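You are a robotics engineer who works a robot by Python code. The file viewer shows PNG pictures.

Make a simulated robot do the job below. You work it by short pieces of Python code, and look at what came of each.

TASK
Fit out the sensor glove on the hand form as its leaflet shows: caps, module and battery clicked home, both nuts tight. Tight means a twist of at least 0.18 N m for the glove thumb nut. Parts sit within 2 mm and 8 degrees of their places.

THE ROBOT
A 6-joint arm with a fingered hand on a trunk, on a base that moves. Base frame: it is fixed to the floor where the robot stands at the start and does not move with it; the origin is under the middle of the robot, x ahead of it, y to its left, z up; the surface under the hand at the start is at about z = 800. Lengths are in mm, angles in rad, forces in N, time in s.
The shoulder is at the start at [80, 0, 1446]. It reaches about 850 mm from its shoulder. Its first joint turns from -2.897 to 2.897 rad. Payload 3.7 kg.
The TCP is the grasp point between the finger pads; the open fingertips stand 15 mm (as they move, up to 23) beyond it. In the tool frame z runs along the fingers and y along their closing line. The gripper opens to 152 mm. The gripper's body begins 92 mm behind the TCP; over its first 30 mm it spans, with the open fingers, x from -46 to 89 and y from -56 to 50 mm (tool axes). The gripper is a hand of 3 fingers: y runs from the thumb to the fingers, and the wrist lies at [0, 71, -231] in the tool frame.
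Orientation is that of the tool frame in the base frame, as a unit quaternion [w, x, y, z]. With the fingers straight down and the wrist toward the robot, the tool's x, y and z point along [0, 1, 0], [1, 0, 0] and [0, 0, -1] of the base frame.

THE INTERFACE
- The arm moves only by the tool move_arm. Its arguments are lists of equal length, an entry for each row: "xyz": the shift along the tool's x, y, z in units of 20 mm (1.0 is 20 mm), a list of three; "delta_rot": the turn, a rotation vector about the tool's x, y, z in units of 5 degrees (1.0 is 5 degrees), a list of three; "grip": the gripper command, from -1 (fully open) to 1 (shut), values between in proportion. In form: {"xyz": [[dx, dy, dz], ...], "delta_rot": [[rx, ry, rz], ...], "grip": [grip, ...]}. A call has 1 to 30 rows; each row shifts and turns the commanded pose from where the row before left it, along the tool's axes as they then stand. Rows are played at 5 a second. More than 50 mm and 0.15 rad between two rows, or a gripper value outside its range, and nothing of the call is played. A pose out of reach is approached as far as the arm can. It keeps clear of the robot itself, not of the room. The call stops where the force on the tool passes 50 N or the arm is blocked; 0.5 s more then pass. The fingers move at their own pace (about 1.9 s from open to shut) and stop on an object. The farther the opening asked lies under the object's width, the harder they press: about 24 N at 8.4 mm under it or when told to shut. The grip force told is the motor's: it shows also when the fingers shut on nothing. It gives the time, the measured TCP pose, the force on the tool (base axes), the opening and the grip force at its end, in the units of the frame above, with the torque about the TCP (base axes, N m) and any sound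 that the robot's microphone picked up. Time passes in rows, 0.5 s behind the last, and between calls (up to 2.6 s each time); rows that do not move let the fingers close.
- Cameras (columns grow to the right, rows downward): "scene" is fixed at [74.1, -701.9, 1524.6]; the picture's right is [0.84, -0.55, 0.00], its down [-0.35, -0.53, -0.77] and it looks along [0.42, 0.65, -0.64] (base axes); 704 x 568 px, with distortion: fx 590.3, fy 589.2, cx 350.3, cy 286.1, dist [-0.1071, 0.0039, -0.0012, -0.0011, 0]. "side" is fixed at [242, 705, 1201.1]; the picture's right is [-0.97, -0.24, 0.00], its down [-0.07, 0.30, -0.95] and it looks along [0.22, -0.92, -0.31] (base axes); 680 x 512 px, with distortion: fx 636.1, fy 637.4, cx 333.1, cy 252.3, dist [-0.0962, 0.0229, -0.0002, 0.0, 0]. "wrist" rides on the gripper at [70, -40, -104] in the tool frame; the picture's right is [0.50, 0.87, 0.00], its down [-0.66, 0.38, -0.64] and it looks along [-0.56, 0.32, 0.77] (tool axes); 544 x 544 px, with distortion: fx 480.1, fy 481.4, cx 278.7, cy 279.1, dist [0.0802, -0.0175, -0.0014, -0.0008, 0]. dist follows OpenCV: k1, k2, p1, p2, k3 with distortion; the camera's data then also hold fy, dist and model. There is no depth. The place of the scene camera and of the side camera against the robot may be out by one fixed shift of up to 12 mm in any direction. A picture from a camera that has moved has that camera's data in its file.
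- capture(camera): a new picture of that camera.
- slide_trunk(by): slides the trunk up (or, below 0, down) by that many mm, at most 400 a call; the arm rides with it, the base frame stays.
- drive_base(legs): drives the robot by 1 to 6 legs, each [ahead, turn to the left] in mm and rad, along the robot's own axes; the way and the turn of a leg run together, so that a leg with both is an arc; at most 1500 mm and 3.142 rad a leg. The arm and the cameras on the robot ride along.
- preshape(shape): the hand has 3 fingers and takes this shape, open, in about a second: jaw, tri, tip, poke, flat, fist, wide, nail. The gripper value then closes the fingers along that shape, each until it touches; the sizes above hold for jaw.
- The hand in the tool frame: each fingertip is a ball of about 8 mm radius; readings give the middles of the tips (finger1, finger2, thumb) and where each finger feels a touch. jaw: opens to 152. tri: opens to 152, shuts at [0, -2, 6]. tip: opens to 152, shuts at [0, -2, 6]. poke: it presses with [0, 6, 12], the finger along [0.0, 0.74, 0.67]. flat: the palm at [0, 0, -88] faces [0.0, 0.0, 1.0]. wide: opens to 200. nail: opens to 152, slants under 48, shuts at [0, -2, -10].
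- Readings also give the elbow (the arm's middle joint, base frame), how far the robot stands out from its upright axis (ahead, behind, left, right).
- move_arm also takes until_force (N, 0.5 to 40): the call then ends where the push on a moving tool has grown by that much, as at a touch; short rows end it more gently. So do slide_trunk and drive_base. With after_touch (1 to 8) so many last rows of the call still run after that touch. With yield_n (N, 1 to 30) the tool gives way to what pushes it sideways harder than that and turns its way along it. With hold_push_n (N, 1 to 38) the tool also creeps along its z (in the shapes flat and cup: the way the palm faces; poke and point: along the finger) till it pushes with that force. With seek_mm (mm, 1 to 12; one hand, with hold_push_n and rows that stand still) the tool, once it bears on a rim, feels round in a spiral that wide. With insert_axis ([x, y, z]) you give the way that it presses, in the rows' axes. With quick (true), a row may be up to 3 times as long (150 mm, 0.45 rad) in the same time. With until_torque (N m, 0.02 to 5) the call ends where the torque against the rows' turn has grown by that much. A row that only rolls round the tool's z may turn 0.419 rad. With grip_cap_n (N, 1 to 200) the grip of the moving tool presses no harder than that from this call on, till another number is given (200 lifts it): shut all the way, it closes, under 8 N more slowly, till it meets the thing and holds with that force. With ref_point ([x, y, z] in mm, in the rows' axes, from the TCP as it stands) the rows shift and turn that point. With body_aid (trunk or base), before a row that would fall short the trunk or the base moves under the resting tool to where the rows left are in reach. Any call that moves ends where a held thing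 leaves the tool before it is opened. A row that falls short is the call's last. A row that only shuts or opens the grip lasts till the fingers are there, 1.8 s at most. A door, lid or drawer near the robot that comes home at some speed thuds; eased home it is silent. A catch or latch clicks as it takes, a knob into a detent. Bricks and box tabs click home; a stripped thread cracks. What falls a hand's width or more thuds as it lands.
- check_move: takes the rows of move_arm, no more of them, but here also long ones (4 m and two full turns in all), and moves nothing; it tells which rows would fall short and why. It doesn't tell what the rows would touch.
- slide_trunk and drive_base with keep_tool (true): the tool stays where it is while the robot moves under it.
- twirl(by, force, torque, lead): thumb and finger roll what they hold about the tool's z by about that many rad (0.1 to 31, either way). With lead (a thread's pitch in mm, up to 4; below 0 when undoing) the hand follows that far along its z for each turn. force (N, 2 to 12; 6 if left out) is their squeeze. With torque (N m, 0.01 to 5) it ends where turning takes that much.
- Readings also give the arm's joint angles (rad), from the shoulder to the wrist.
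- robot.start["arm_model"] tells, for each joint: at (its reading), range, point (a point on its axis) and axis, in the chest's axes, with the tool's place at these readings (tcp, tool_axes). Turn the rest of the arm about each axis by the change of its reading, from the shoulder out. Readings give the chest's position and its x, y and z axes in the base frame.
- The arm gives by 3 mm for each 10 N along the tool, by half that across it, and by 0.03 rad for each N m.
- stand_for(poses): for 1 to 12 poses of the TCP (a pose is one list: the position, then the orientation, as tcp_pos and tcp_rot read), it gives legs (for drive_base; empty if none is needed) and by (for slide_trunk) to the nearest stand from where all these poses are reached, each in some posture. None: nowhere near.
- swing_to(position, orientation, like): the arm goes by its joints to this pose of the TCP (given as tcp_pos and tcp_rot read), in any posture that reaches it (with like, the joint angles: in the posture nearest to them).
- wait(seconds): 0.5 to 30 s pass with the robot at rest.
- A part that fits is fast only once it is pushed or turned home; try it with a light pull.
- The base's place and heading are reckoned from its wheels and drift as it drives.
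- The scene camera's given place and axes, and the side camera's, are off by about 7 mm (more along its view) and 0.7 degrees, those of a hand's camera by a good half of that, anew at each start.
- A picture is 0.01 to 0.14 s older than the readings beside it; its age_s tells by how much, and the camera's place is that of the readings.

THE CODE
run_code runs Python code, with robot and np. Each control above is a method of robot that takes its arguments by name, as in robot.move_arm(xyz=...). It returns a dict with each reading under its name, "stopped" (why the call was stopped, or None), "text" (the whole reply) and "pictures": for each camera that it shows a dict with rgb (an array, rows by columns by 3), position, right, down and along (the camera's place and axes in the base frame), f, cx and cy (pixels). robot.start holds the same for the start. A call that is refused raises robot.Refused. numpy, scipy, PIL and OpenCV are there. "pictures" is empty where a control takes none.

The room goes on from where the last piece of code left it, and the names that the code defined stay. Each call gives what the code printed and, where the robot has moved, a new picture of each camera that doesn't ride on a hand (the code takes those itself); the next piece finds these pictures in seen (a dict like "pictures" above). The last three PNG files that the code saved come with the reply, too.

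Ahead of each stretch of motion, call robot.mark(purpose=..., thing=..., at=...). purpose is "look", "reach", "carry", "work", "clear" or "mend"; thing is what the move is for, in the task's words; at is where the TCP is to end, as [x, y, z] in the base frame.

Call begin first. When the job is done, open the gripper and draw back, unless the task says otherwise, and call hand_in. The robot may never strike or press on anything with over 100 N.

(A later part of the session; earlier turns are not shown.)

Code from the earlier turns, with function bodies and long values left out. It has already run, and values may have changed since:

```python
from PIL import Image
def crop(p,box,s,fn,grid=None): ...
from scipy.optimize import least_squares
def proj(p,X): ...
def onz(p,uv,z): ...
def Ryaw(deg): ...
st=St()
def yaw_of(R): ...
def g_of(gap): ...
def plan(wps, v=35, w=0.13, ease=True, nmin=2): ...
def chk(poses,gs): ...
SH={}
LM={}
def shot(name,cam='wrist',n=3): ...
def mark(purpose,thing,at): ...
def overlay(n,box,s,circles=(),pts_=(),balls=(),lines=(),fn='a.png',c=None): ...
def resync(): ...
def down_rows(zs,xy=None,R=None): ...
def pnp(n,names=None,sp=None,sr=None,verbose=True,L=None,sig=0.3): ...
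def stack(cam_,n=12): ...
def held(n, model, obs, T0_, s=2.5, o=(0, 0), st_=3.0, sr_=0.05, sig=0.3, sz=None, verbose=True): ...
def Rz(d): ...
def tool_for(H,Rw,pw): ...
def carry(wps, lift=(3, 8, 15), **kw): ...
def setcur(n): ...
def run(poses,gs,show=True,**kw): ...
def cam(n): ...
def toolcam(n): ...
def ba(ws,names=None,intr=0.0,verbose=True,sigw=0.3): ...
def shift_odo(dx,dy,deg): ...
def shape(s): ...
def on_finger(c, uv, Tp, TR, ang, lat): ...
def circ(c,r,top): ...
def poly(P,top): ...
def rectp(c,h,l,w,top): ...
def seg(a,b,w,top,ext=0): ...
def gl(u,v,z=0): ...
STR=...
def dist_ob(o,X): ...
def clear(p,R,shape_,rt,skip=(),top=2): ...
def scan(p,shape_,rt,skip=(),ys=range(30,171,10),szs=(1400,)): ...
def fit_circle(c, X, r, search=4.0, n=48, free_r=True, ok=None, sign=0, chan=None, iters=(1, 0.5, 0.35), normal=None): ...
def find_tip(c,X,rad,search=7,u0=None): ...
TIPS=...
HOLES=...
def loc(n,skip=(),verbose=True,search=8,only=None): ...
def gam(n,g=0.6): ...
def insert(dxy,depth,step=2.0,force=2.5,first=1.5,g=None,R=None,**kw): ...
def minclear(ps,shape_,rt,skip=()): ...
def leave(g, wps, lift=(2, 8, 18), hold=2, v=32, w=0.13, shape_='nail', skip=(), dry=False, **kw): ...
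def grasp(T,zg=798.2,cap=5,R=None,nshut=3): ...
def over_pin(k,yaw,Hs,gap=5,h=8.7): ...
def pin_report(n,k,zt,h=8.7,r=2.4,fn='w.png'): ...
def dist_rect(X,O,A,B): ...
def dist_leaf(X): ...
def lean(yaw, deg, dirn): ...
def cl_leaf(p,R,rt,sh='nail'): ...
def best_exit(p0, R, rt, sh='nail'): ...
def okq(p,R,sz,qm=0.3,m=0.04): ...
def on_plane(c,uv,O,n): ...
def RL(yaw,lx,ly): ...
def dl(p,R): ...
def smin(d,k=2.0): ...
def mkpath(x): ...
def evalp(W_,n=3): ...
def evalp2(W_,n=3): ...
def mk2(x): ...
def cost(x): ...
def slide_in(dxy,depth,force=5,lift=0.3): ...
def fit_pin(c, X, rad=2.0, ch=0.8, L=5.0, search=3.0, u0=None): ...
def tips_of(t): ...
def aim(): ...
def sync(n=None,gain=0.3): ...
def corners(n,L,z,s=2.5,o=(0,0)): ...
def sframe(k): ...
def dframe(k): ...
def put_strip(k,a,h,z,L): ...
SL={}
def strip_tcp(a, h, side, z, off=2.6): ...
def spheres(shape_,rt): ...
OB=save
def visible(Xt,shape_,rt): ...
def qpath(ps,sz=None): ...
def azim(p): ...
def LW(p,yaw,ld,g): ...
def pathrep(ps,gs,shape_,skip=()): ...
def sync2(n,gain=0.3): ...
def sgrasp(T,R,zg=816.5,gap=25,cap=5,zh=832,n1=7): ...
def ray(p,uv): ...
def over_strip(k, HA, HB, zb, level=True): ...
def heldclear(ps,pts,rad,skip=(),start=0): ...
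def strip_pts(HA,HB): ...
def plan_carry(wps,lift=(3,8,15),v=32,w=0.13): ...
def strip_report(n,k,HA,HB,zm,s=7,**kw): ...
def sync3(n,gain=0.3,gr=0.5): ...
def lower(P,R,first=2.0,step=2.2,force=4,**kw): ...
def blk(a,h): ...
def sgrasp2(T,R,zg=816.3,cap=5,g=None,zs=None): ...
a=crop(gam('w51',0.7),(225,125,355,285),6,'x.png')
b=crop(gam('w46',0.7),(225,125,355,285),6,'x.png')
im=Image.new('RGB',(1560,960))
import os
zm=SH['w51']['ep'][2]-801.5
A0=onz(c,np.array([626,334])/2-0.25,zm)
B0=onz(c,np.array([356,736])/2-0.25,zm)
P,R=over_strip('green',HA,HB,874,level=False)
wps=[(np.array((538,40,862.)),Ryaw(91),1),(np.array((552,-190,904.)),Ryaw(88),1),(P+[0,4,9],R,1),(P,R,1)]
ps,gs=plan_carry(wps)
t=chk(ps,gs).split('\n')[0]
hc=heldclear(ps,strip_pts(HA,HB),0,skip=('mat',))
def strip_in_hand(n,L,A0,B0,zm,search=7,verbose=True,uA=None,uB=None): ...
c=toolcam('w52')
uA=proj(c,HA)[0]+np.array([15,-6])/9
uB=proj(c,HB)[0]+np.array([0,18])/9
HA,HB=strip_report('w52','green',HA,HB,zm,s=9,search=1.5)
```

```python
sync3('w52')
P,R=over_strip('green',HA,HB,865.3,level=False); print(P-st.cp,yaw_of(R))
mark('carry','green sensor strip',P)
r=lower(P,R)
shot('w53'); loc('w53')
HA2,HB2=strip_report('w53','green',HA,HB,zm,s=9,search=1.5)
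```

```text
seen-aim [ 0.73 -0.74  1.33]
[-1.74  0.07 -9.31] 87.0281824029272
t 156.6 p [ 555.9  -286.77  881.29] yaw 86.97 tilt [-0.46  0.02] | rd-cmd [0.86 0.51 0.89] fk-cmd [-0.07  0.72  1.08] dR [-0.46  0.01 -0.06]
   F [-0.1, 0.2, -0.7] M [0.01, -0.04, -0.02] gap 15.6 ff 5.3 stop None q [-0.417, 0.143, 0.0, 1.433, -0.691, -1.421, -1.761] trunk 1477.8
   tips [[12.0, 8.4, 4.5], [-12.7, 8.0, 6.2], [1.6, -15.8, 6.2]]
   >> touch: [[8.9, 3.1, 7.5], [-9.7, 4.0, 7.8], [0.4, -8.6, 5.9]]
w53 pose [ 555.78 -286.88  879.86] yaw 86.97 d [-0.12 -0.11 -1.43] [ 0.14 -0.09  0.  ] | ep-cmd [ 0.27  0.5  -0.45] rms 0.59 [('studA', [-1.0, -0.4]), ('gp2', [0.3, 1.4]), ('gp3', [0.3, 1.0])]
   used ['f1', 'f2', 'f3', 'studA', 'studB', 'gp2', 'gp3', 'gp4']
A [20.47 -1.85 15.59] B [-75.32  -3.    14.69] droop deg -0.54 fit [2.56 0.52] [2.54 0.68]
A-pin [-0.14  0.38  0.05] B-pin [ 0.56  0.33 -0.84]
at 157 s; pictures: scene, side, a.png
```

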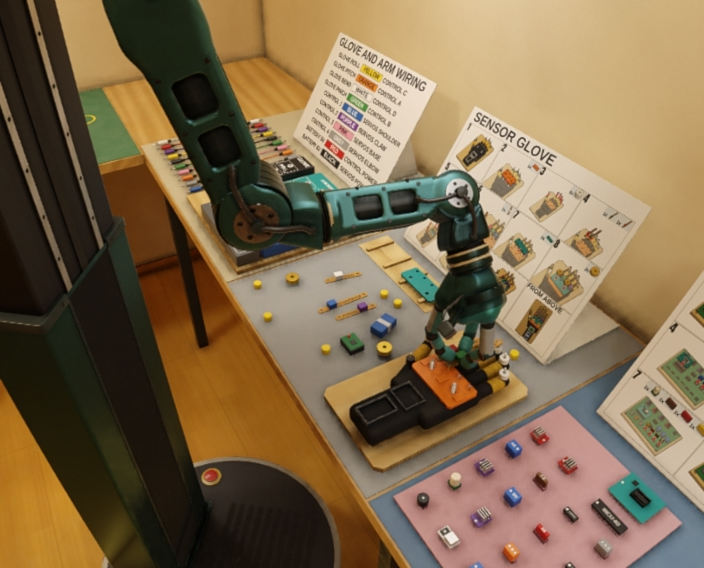

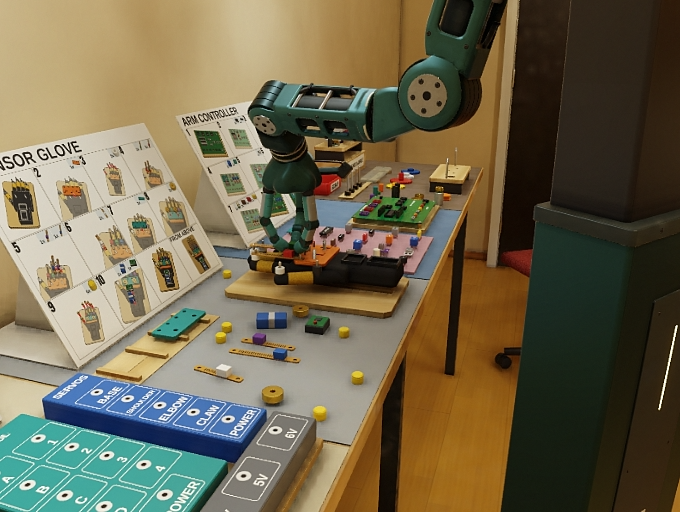

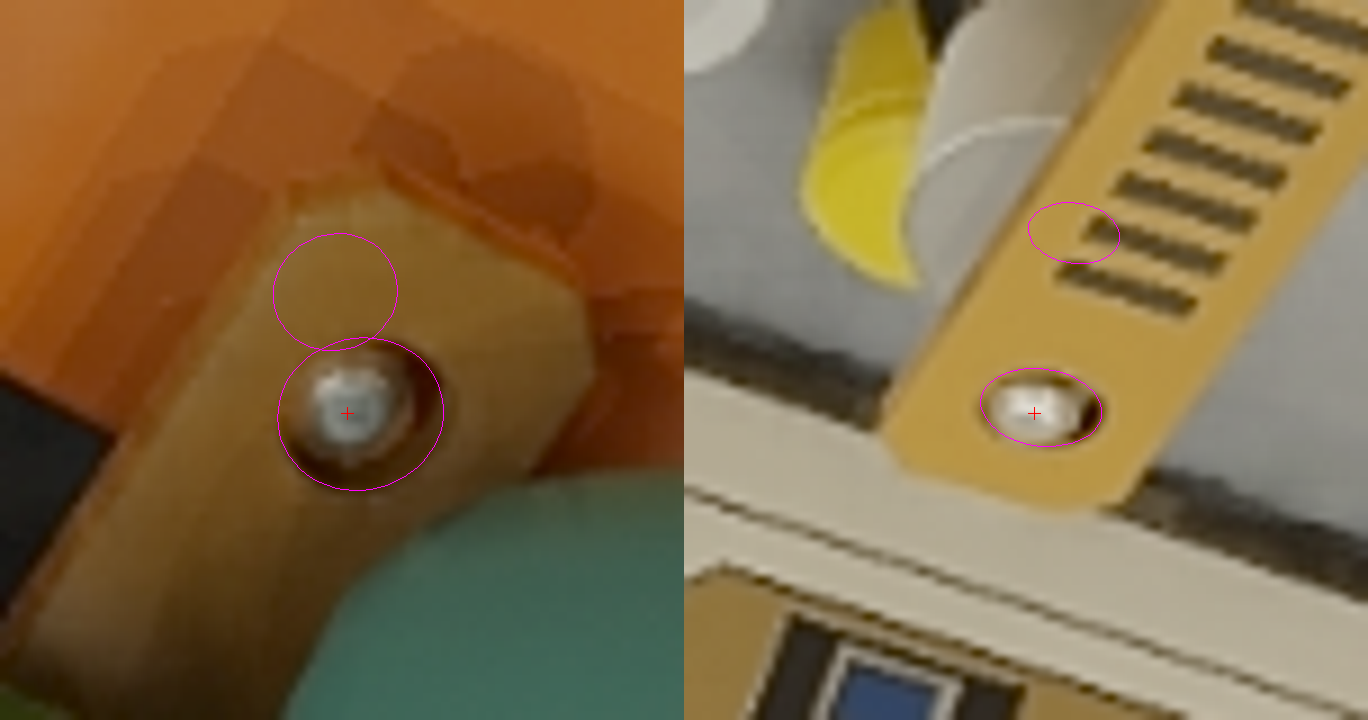

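```python
sync3('w53')
P=np.r_[st.cp[:2]+[0.0,-0.1],875.8]
mark('carry','green sensor strip',P)
r=lower(P,st.cR,first=1.6,step=1.6)
shot('w54'); loc('w54'); crop(SH['w54'],(130,100,400,400),3.5,'b.png')
a,h=sframe('blue'); T=strip_tcp(a,h,1,816.3,3.0)
print([clear(T,Ryaw(h+90),'jaw',rt,skip=('s_blue','b_blue','mat'),top=3) for rt in (19.5,15)])
if r['stopped'] is None and 'touch in row' not in r['text']:
    sync3('w54'); T=strip_tcp(a,h,1,842,3.0); g=g_of(23)
    wps=[((550,-245,908),Ryaw(87),g),((528,-160,900),Ryaw(87),g),((497,-40,858),Ryaw(87),g),(T,Ryaw(h+90),g)]
    mark('reach','blue sensor strip',T)
    r=leave(g,wps,shape_='jaw',lift=(3,10,20))
    a_r,h_r,L_r=dframe('green'); put_strip('green',a_r,h_r,857.5,L_r)
    shot('w55'); loc('w55')
    overlay('w55',(0,0,544,544),2,circles=[(LM['blueL'],2.5),(LM['blueR'],2.5)],lines=[blk(a,h)],fn='a.png')
```

```text
seen-aim [ 0.66  0.33 -0.1 ]
t 157.7 p [ 555.71 -286.22  875.99] yaw 86.97 tilt [-0.46  0.02] | rd-cmd [ 1.47  1.23 -0.5 ] fk-cmd [-0.66  0.74  0.88] dR [-0.3   0.05 -0.03]
   F [0.4, -0.1, 0.7] M [0.0, 0.02, -0.01] gap 15.1 ff 5.0 stop None q [-0.417, 0.143, 0.0, 1.415, -0.693, -1.408, -1.749] trunk 1477.8
   tips [[14.7, 7.8, 5.8], [-12.7, 8.0, 6.2], [1.6, -15.8, 6.2]]
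   >> touch: [[8.7, 4.2, 7.1], [-9.5, 4.7, 8.2], [0.4, -9.0, 6.7]]
w54 pose [ 555.24 -286.31  875.54] yaw 86.97 d [-0.48 -0.08 -0.46] [0.07 0.06 0.  ] | ep-cmd [-0.08  0.9  -0.26] rms 0.54 [('f3', [-0.2, -0.9]), ('gp3', [0.2, 1.2])]
   used ['f1', 'f2', 'f3', 'studB', 'gp3', 'gp4']
[[(2.3, 's_purple'), (26.9, 'b_purple'), (33.0, 'b_white')], [(5.8, 's_purple'), (27.3, 'b_purple'), (36.1, 'b_white')]]
seen-aim [ 0.13  1.13 -0.28]
17 every row is in reach ((0.2, 'b_red'), 0)
t 162.1 p [489.84 -16.97 843.89] yaw 86.97 tilt [-0.11  0.23] | rd-cmd [-2.84 -0.51  1.1 ] fk-cmd [-2.44  0.12  2.67] dR [-0.11  0.23  0.01]
   F [-0.8, 0.1, 0.2] M [-0.02, 0.02, -0.01] gap 23.3 ff 0.0 stop None q [-1.278, 0.068, 0.0, 1.388, -0.578, -1.861, -1.004] trunk 1477.9
   tips [[17.0, 10.0, 5.9], [-16.3, 9.7, 6.2], [0.0, -18.9, 5.5]]
w55 pose [490.04 -16.83 843.19] yaw 86.85 d [ 0.2   0.14 -0.69] [-0.06 -0.08 -0.12] | ep-cmd [-2.44 -0.05  1.19] rms 0.19 []
   used ['tealA', 'teal1', 'blueL', 'blueR', 'purL', 'whL']
at 162 s; pictures: scene, side, b.png, a.png
```

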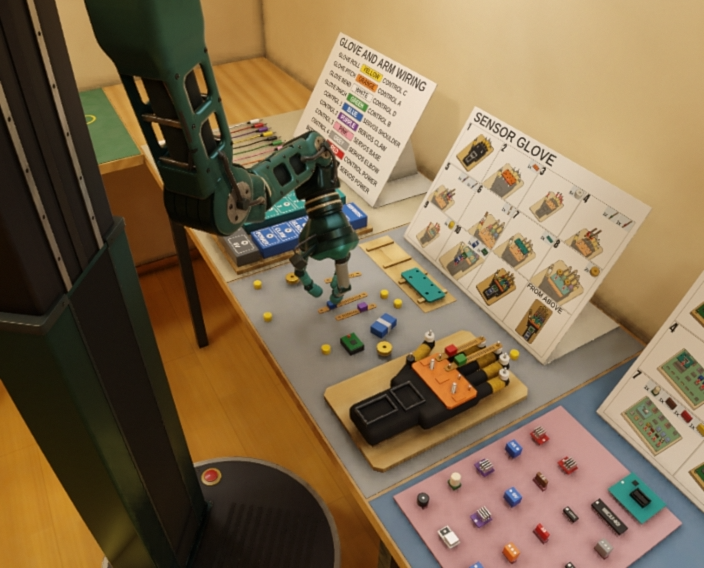

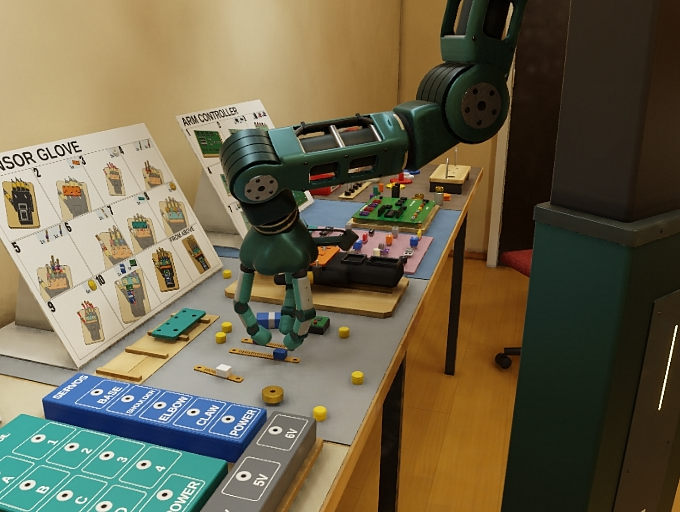

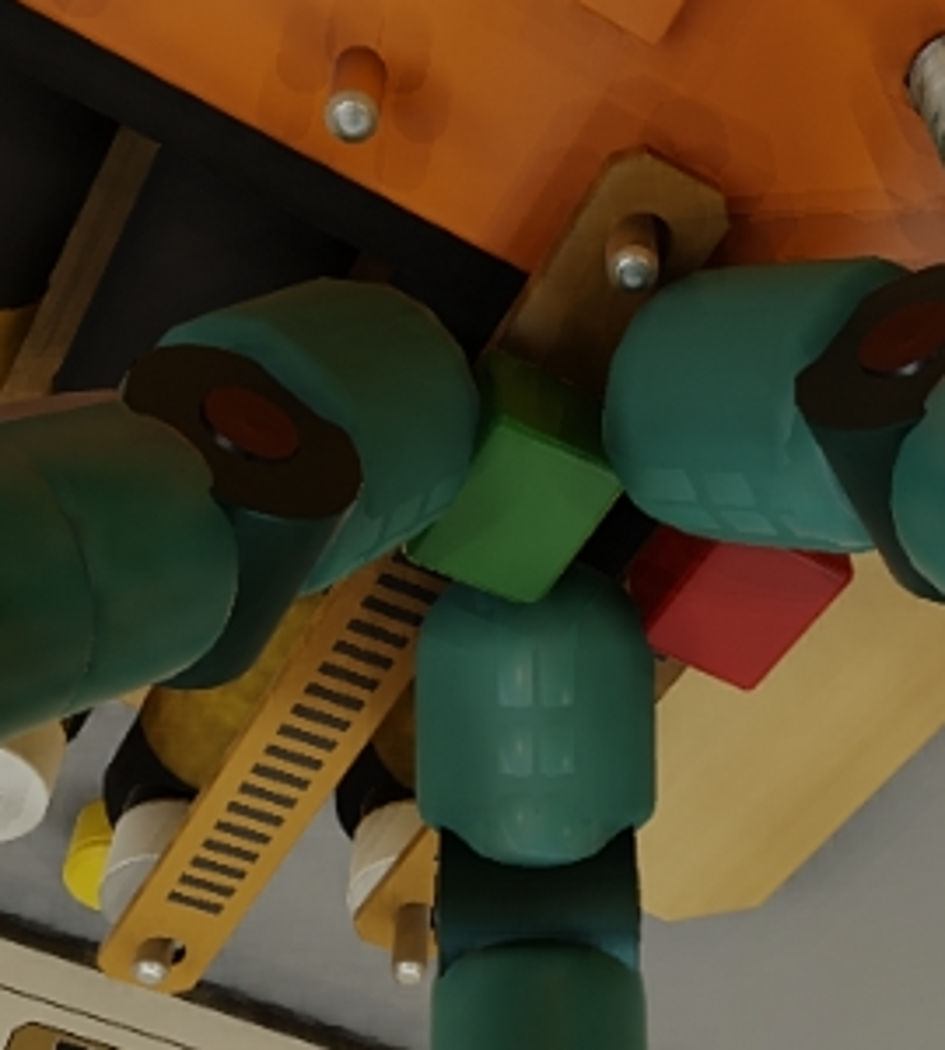

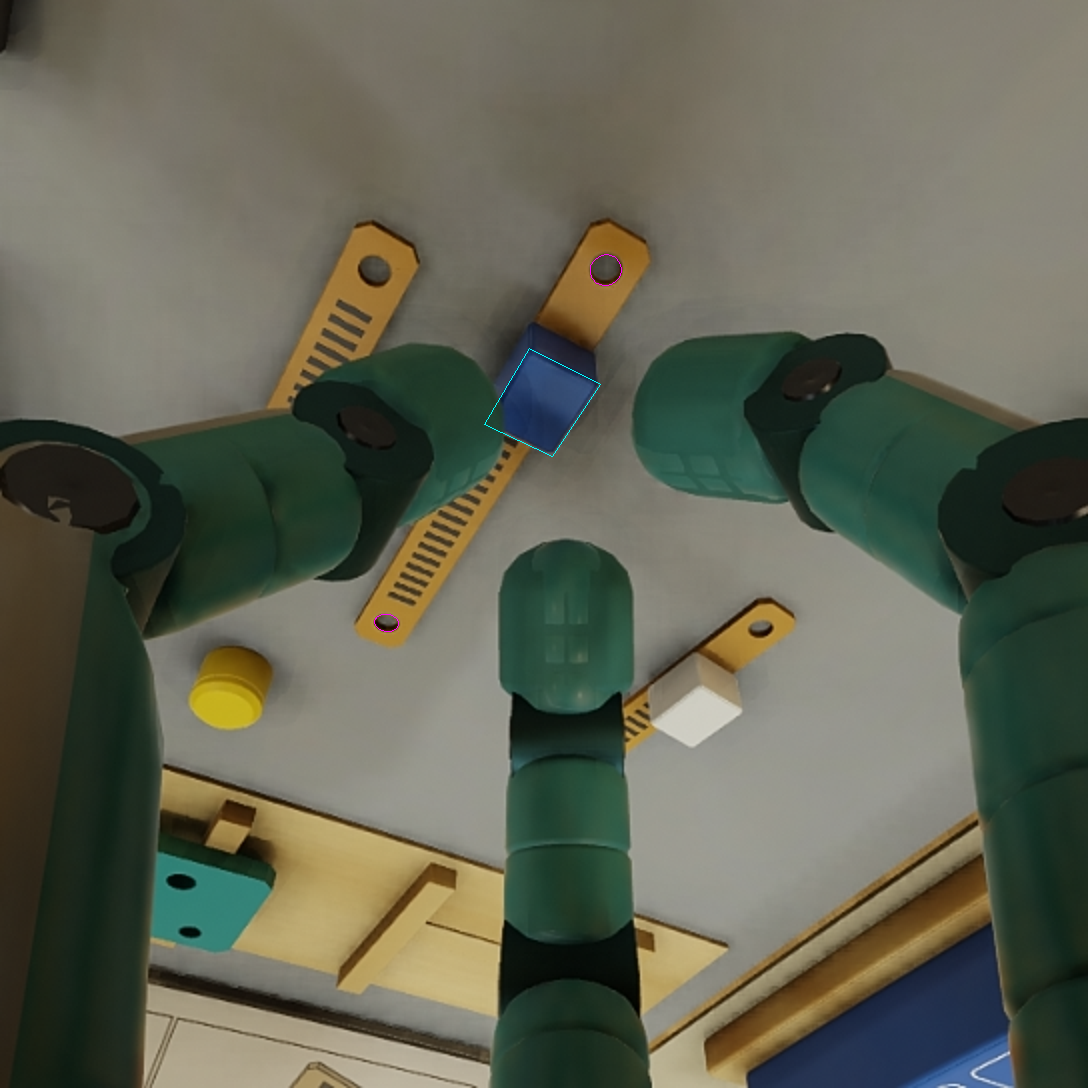

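```python
sync3('w55')
a,h=sframe('blue'); T=strip_tcp(a,h,1,816.3,3.6)
mark('reach','blue sensor strip',T)
r=sgrasp2(T,Ryaw(h+90),zs=[839,833,826,820,817.3,816.3])
shot('w56'); loc('w56',only=['purL','whL','whR','tealA','teal1'])
def first_in_hand(n,k):
    ep,eR=SH[n]['ep'],SH[n]['eR']; zm=ep[2]-801.5
    A0=eR.T@(LM[STR[k][0]]-ep); B0=eR.T@(LM[STR[k][1]]-ep); c=toolcam(n)
    out=[]
    for X in (A0,B0):
        best=None
        for dx in (-2,-1,0,1,2):
            for dy in (-3,-1.5,0,1.5,3):
                t=fit_circle(c,X+[dx,dy,0],2.55,search=3,n=32,free_r=False)
                if t is not None and (best is None or t[3]>best[3]): best=t
        out.append(best[1])
    HA,HB=strip_in_hand(n,SL[k],out[0],out[1],zm,search=1.5)
    print('moved',HA-A0,HB-B0)
    overlay(n,(130,100,400,400),3.5,circles=[(HA,2.55),(HB,2.55)],c=c,fn='a.png')
    return HA,HB,zm
HA,HB,zm=first_in_hand('w56','blue')
```

```text
seen-aim [-2.39  0.05  0.83]
t 164.7 p [492.69 -16.77 816.9 ] yaw 86.97 tilt [0.01 0.23] | rd-cmd [ 0.22 -1.55  0.3 ] fk-cmd [0.13 0.36 0.91] dR [0.01 0.23 0.01]
   F [0.0, 0.8, 0.9] M [0.0, -0.04, -0.03] gap 15.1 ff 5.1 stop None q [-1.274, 0.103, 0.0, 1.236, -0.562, -1.759, -0.944] trunk 1477.8
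   tips [[13.2, 7.4, 5.5], [-13.0, 6.9, 5.3], [-0.2, -14.8, 6.2]]
   >> mean force: [0.85, 0.03, 0.93]
   >> touch: [[8.3, 4.0, 4.8], [-9.5, 3.4, 9.2], [0.4, -9.0, 6.7]]
w56 pose [492.7  -16.13 815.81] yaw 86.91 d [ 0.01  0.64 -1.09] [-0.01  0.01 -0.06] | ep-cmd [ 0.19  0.05 -0.49] rms 0.09 []
   used ['purL', 'whL']
A [21.48 -2.57 14.46] B [-67.53  -3.19  13.84] droop deg -0.40 fit [2.56 0.8 ] [2.54 0.88]
moved [0.35 1.11 0.07] [ 0.36  0.41 -0.18]
at 165 s; pictures: scene, side, a.png
```

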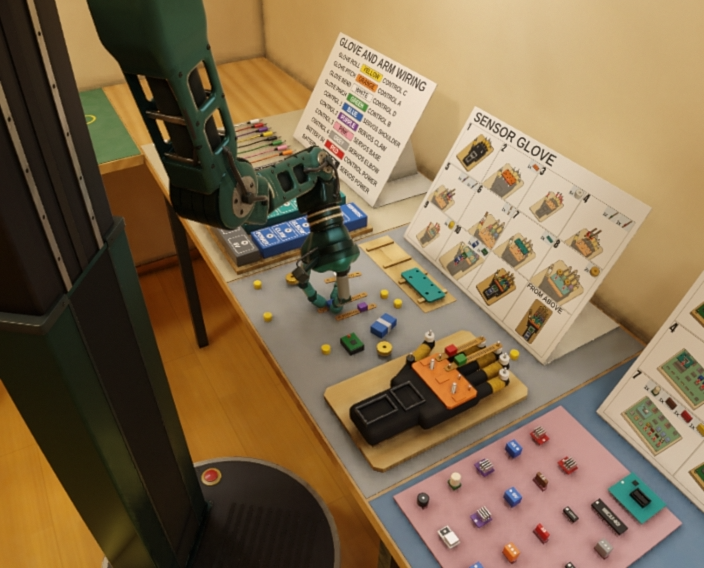

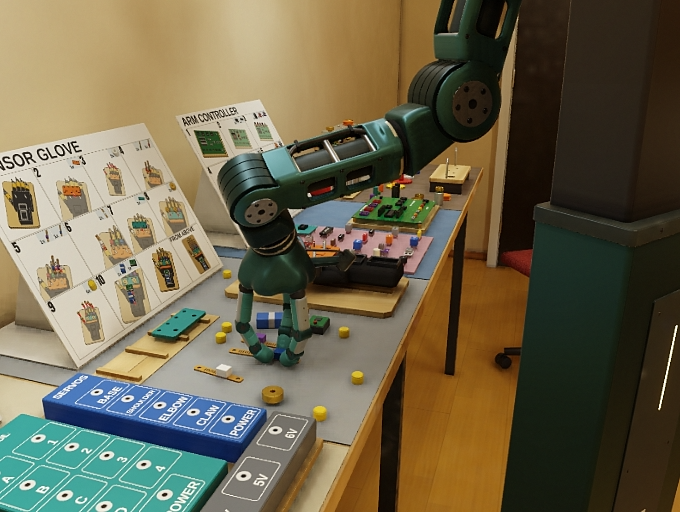

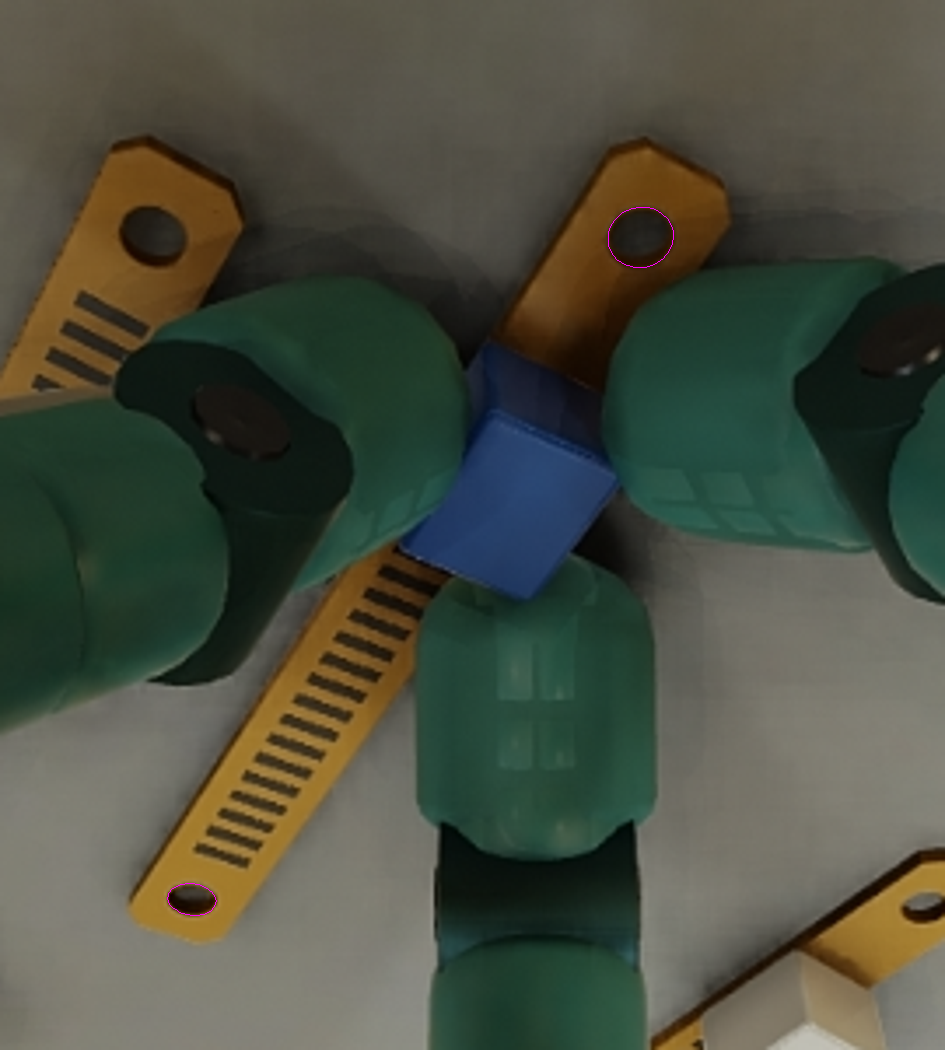

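```python
for i in range(1,5): LM['gp%d'%i]=LM['gp%d'%i]+[-0.3,-0.08,0]
for k_n in STR['blue']: HOLES.pop(k_n,None)
OB.pop('s_blue'); OB.pop('b_blue')
sync3('w56')
print(dframe('blue'))
P,R=over_strip('blue',HA,HB,873.5,level=False)
wps=[(np.array((500,-65,862.)),Ryaw(87),1),(np.array((540,-200,904.)),Ryaw(87),1),(P+[0,5,10],R,1),(P,R,1)]
ps,gs=plan_carry(wps); t=chk(ps,gs).split('\n')[0]; print(t,len(ps),minclear(ps[3:],'jaw',15.5)); hc=heldclear(ps,strip_pts(HA,HB),0,skip=('mat',)); print(hc)
mark('carry','blue sensor strip',P)
if t.startswith('every') and min(hc[3:])[0]>3:
    r=run(ps,gs)
    shot('w57'); loc('w57')
    HA,HB=strip_report('w57','blue',HA,HB,zm,s=9,search=2)
    overlay('w57',(0,0,544,544),2,pts_=[LM[k] for k in TIPS],fn='b.png')
```

```text
seen-aim [-0.41  0.   -0.11]
(array([ 533.59, -312.33,  864.2 ]), np.float64(-3.6913421629906007), np.float64(88.11531436140567))
every row is in reach 16 ((6.4, 'b_green'), 12)
[(21.8, 's_purple'), (22.2, 'cap1'), (22.5, 'b_purple'), (16.9, 'b_purple'), (21.7, 'b_purple'), (35.4, 'b_purple'), (42.8, 'batt'), (53.7, 'batt'), (57.7, 'sptt'), (37.5, 'pin_thumbtip'), (22.7, 'pin_thumbtip'), (24.3, 'pin_thumbtip'), (14.0, 'studA'), (16.3, 'b_green'), (15.5, 'b_green'), (6.1, 'pin_f3')]
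t 168.4 p [ 556.11 -310.02  888.01] yaw 86.97 tilt [ 0.11 -0.12] | rd-cmd [ 1.93  0.89 -0.25] fk-cmd [0.82 1.   0.98] dR [ 0.11 -0.12  0.26]
   F [-0.8, 0.6, 0.5] M [0.0, 0.02, -0.01] gap 15.0 ff 4.5 stop None q [-0.347, 0.164, 0.0, 1.435, -0.668, -1.395, -1.831] trunk 1477.9
   tips [[13.2, 7.4, 5.5], [-13.0, 6.9, 5.3], [-0.2, -14.8, 6.2]]
   >> touch: [[9.6, 3.8, 5.7], [-7.5, 3.7, 7.2], [0.6, -9.2, 5.8]]
w57 pose [ 556.05 -310.66  887.43] yaw 86.96 d [-0.06 -0.64 -0.58] [ 0.   -0.11 -0.  ] | ep-cmd [ 1.32  0.31 -0.21] rms 0.34 []
   used ['f2', 'studA', 'studB', 'gp4']
A [21.39 -2.62 14.52] B [-67.61  -2.36  13.65] droop deg -0.56 fit [2.56 0.7 ] [2.54 0.95]
A-pin [1.02 0.21 8.63] B-pin [1.97 1.43 7.94]
at 168 s; pictures: scene, side, a.png, b.png
```

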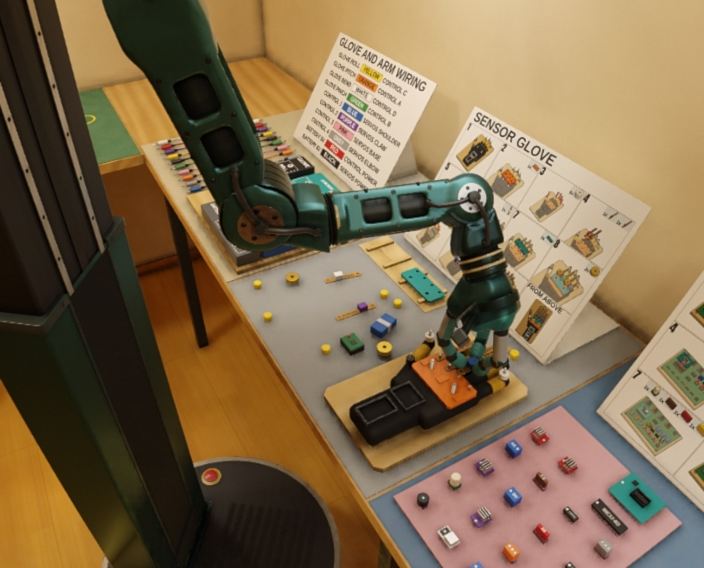

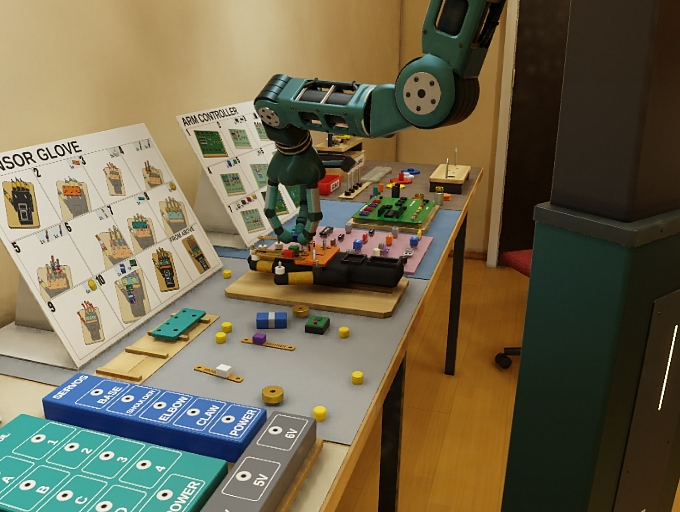

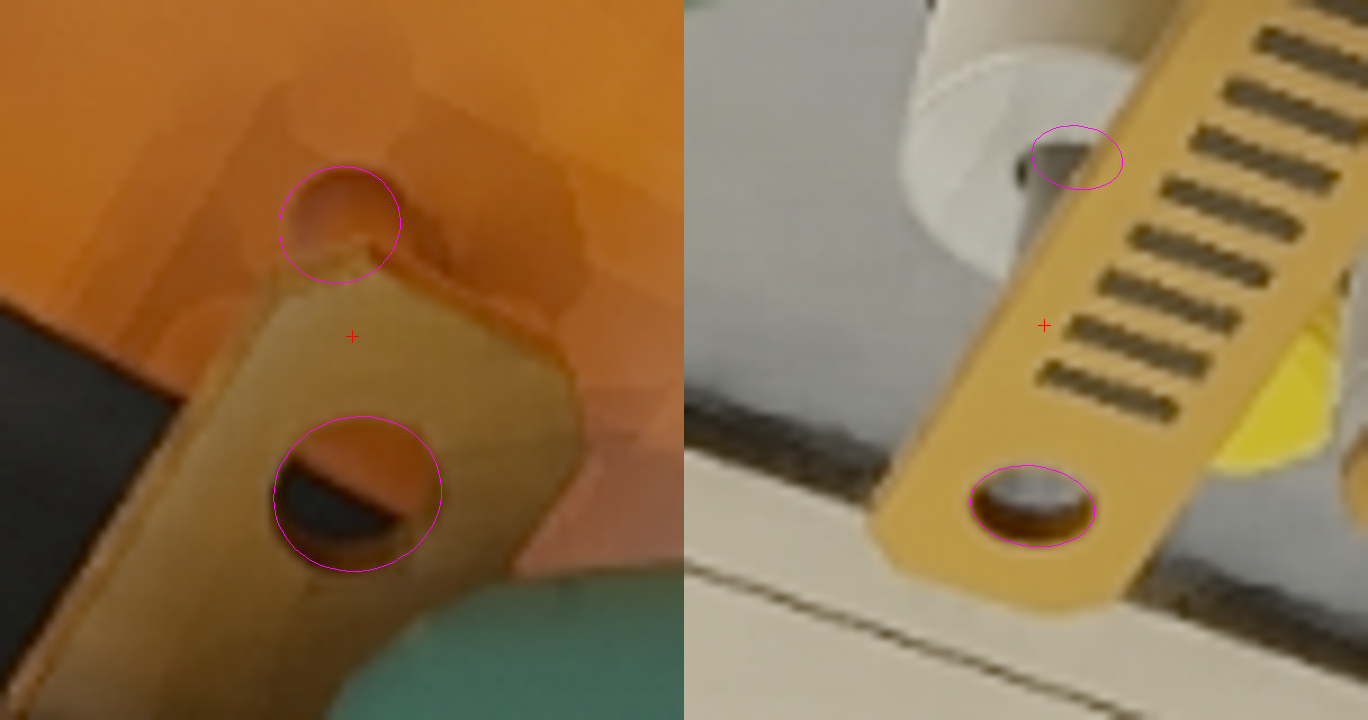

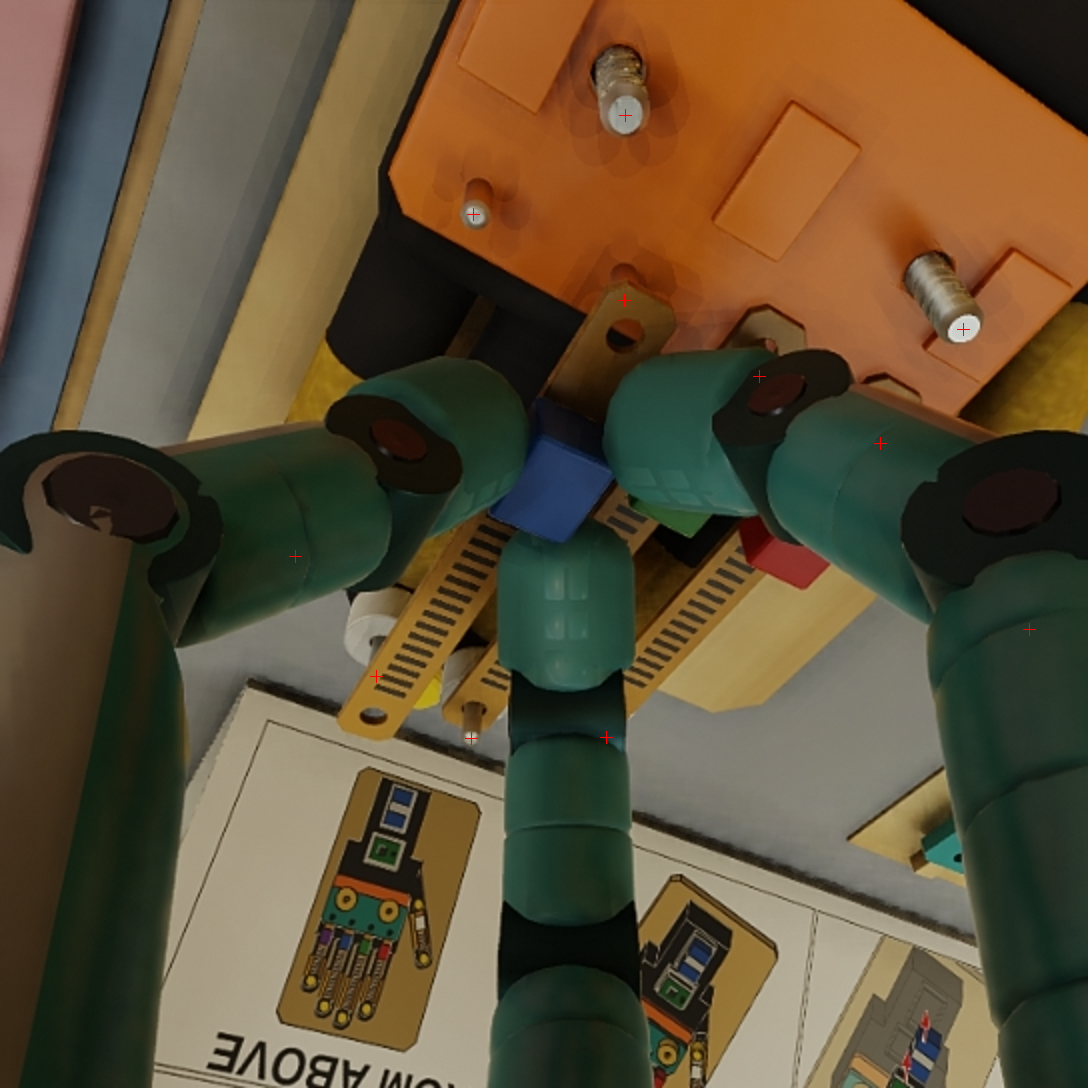

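```python
for k_n in ('f3','f4'): LM[k_n]=LM[k_n]+[0.4,0,0]
sync3('w57')
P,R=over_strip('blue',HA,HB,865.0,level=False); print(P-st.cp,yaw_of(R))
mark('carry','blue sensor strip',P)
r=lower(P,R)
shot('w58'); loc('w58')
HA2,HB2=strip_report('w58','blue',HA,HB,zm,s=9,search=1.5)
```

```text
seen-aim [0.66 0.22 0.35]
[-0.72 -0.32 -8.11] 86.15539421716095
t 169.7 p [ 555.91 -311.48  879.88] yaw 86.17 tilt [ 0.1  -0.35] | rd-cmd [ 1.27 -1.04  0.52] fk-cmd [0.81 0.35 1.08] dR [ 0.1  -0.35  0.01]
   F [0.3, 0.3, 0.1] M [0.04, 0.02, 0.03] gap 15.1 ff 4.9 stop None q [-0.346, 0.169, 0.0, 1.396, -0.675, -1.375, -1.794] trunk 1477.8
   tips [[13.2, 7.4, 5.5], [-13.0, 6.9, 5.3], [-0.2, -14.8, 6.2]]
   >> touch: [[9.4, 3.5, 6.2], [-7.9, 3.6, 6.7], [-0.1, -9.5, 5.9]]
w58 pose [ 555.17 -311.34  878.58] yaw 85.98 d [-0.74  0.14 -1.3 ] [-0.04 -0.06 -0.19] | ep-cmd [ 0.3  -0.21 -0.5 ] rms 0.35 []
   used ['f2', 'f3', 'studA', 'studB', 'gp3', 'gp4']
A [21.21 -2.65 14.48] B [-67.79  -2.2   13.78] droop deg -0.45 fit [2.56 0.55] [2.54 0.48]
A-pin [ 0.34 -0.15 -0.24] B-pin [ 0.81 -0.27 -0.82]
at 170 s; pictures: scene, side, a.png
```

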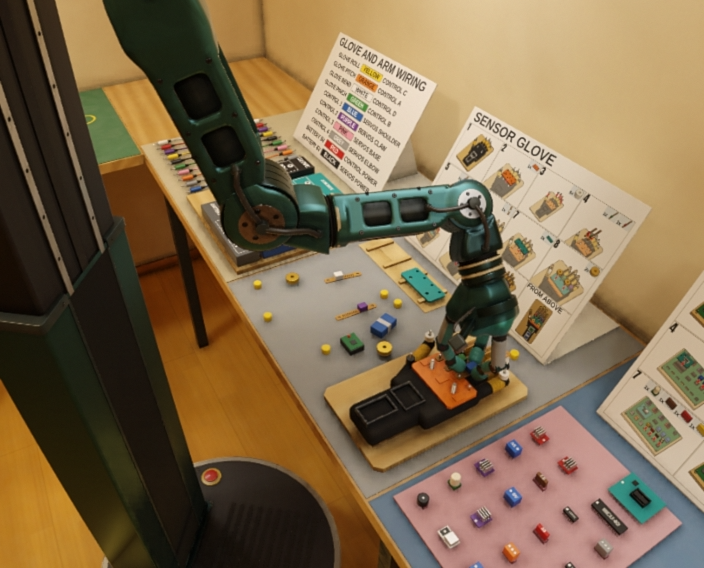

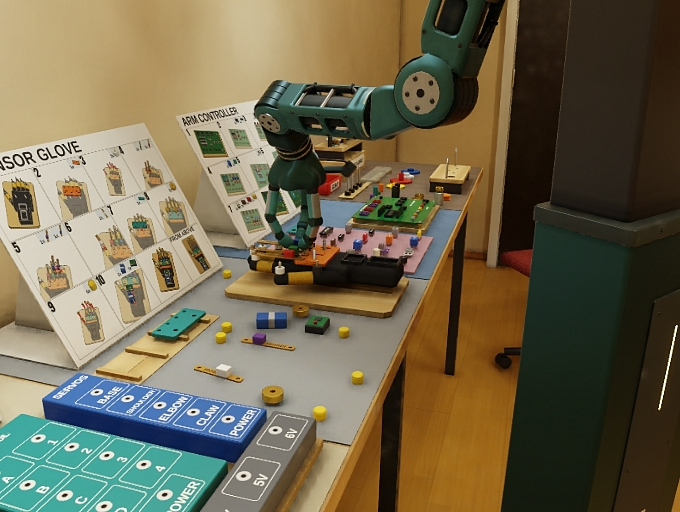

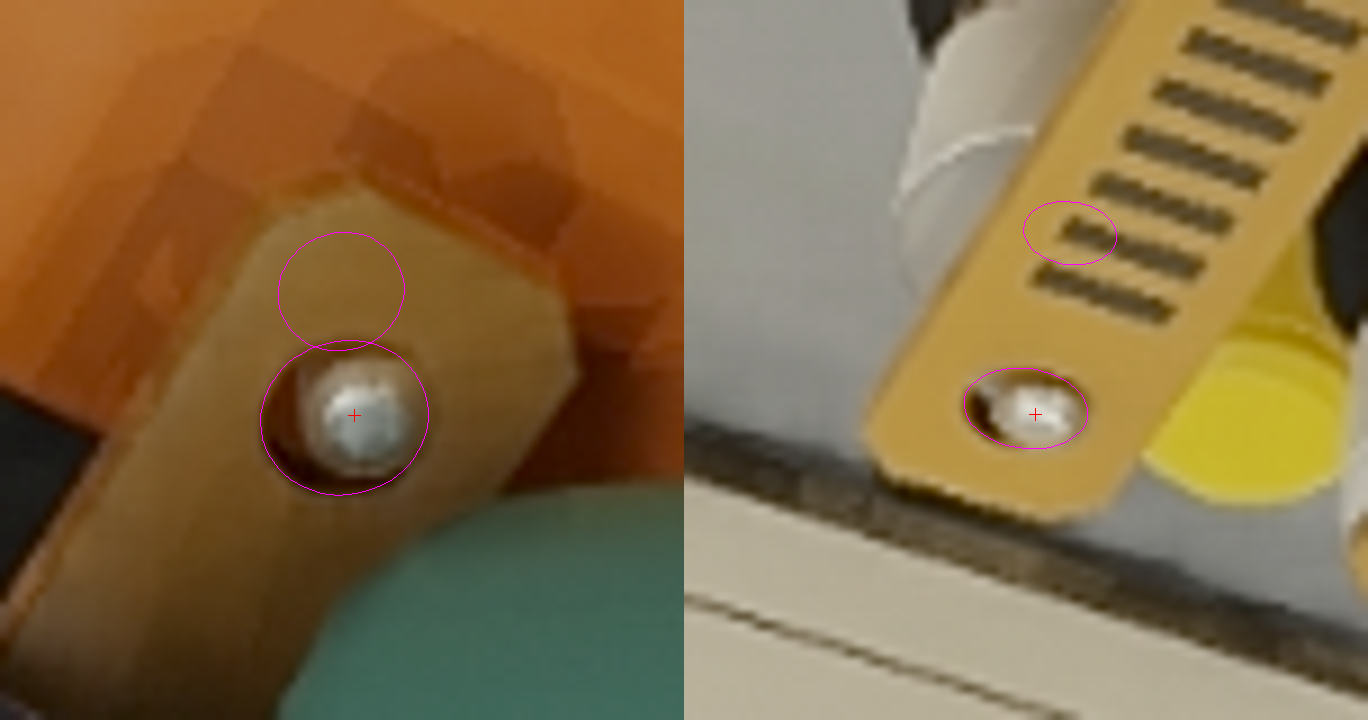

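```python
sync3('w58')
P=np.r_[st.cp[:2]+[-0.1,0.1],874.8]
mark('carry','blue sensor strip',P)
r=lower(P,st.cR,first=1.6,step=1.6)
shot('w59'); loc('w59'); crop(SH['w59'],(130,100,400,400),3.5,'b.png')
sync3('w59')
a,h=sframe('purple'); T=strip_tcp(a,h,1,816.3,3.0)
print([clear(T,Ryaw(h+90),'jaw',rt,skip=('s_purple','b_purple','mat'),top=3) for rt in (19.5,15)])
T=strip_tcp(a,h,1,842,3.0); g=g_of(23)
wps=[LW((556,-262,910),60,7,g),LW((558,-160,884),5,24,g),LW((545,-95,860),-45,11,g),LW(T,h+90-360,0,g)]
def plan_leave(g,wps,lift=(3,10,20),hold=2,v=32,w=0.13):
    p0,R0,g0=st.cp.copy(),st.cR.copy(),st.g
    pre=[(p0,R0)]*hold+[(p0+[0,0,h],R0) for h in lift]
    st.cp=pre[-1][0]; st.g=g
    try: ps,gs=plan(wps,v=v,w=w)
    finally: st.cp=p0; st.g=g0
    return pre+ps,np.r_[[g]*len(pre),gs]
ps,gs=plan_leave(g,wps,w=0.145)
Q=qpath(ps); print(len(ps),Q[:,-1],minclear(ps[4:],'jaw',19.5))
```

```text
seen-aim [ 0.46 -0.14 -0.5 ]
t 170.8 p [ 555.12 -311.27  876.3 ] yaw 86.17 tilt [ 0.11 -0.23] | rd-cmd [-0.2   0.29  0.8 ] fk-cmd [ 0.93 -0.53  2.2 ] dR [ 0.07 -0.03  0.1 ]
   F [0.1, 0.2, 0.4] M [0.02, 0.02, -0.02] gap 14.9 ff 5.1 stop None q [-0.344, 0.171, 0.0, 1.381, -0.677, -1.363, -1.787] trunk 1477.8
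   tips [[13.2, 7.4, 5.5], [-13.0, 6.9, 5.3], [-0.2, -14.8, 6.2]]
   >> touch: [[9.4, 4.4, 6.5], [-8.0, 4.0, 6.9], [0.2, -9.2, 5.9]]
w59 pose [ 554.76 -311.72  875.08] yaw 86.02 d [-0.36 -0.46 -1.22] [-0.11 -0.12 -0.15] | ep-cmd [ 0.01 -0.58  0.28] rms 0.26 []
   used ['f2', 'f3', 'f4', 'studA', 'studB']
seen-aim [ 0.15 -0.6   0.16]
[[(12.6, 'batt'), (17.3, 'cap2'), (25.3, 'cap1')], [(13.5, 'batt'), (20.7, 'cap2'), (26.5, 'cap1')]]
30 [0.65 0.65 0.64 0.62 0.59 0.55 0.47 0.36 0.27 0.19 0.13 0.09 0.06 0.05 0.05 0.08 0.06 0.04 0.03 0.04 0.06 0.09 0.13 0.19 0.25 0.32 0.39 0.47 0.53 0.55] ((5.7, 'b_green'), 0)
at 171 s; pictures: scene, side, b.png
```

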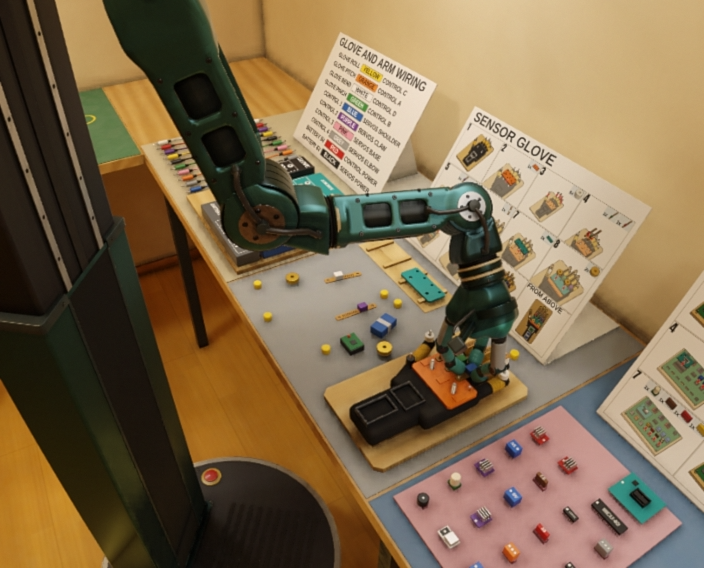

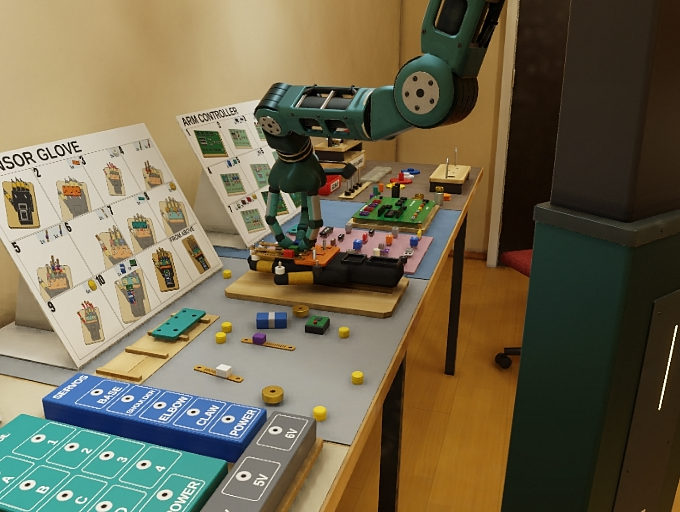

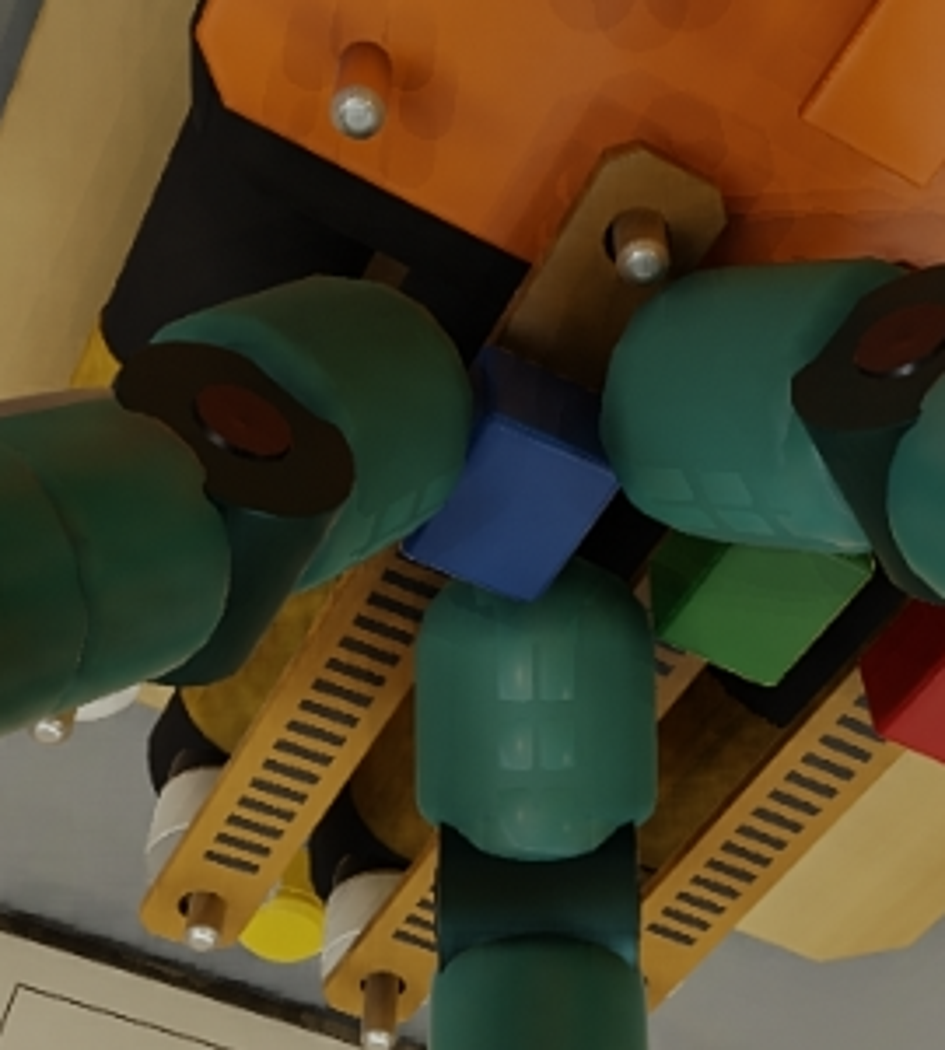

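```python
a_r,h_r,L_r=dframe('blue'); put_strip('blue',a_r,h_r,857.5,L_r)
cl=[clear(p,R,'jaw',19.5,top=1)[0] for p,R in ps]; print(cl)
t=chk(ps,gs).split('\n')[0]; print(t)
if t.startswith('every') and min(cl[4:])[0]>4:
    mark('reach','purple sensor strip',T)
    r=run(ps,gs)
    shot('w60'); loc('w60')
    overlay('w60',(0,0,544,544),2,circles=[(LM['purL'],2.5),(LM['purR'],2.5)],lines=[blk(a,h)],fn='a.png')
```

```text
[(0.8, 'gp2'), (0.8, 'gp2'), (2.0, 'b_green'), (5.7, 'b_green'), (13.8, 'b_green'), (14.3, 'b_blue'), (18.3, 'b_blue'), (22.7, 'b_red'), (25.7, 'b_green'), (24.6, 'b_red'), (22.6, 'b_red'), (23.8, 'pin_thumbtip'), (15.9, 'pin_thumbtip'), (16.5, 'pin_thumbtip'), (25.8, 'sptt'), (31.6, 'pin_thumbtip'), (35.7, 'pin_thumbtip'), (38.8, 'pin_thumbtip'), (35.5, 'batt'), (32.4, 'batt'), (30.2, 'batt'), (30.0, 'batt'), (26.0, 'batt'), (22.8, 'batt'), (21.0, 'batt'), (21.1, 'b_purple'), (18.7, 'b_purple'), (17.3, 'b_purple'), (16.7, 'b_purple'), (16.5, 'b_purple')]
every row is in reach
t 177.9 p [534.09 -58.13 843.55] yaw -95.44 tilt [0.13 0.22] | rd-cmd [-1.27  0.87  0.5 ] fk-cmd [-0.12  0.92  2.6 ] dR [0.13 0.22 0.07]
   F [-0.1, -0.2, -0.1] M [0.02, 0.0, 0.0] gap 23.2 ff 0.1 stop None q [-0.661, 0.023, 0.0, 1.442, 0.705, -1.463, 1.538] trunk 1477.8
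   tips [[16.8, 9.9, 5.6], [-16.8, 9.9, 6.6], [0.8, -20.1, 6.2]]
w60 pose [533.63 -57.88 843.31] yaw -95.46 d [-0.47  0.25 -0.24] [ 0.   -0.01 -0.02] | ep-cmd [-1.16  1.15  1.31] rms 0.06 []
   used ['purL', 'purR']
at 178 s; pictures: scene, side, a.png
```

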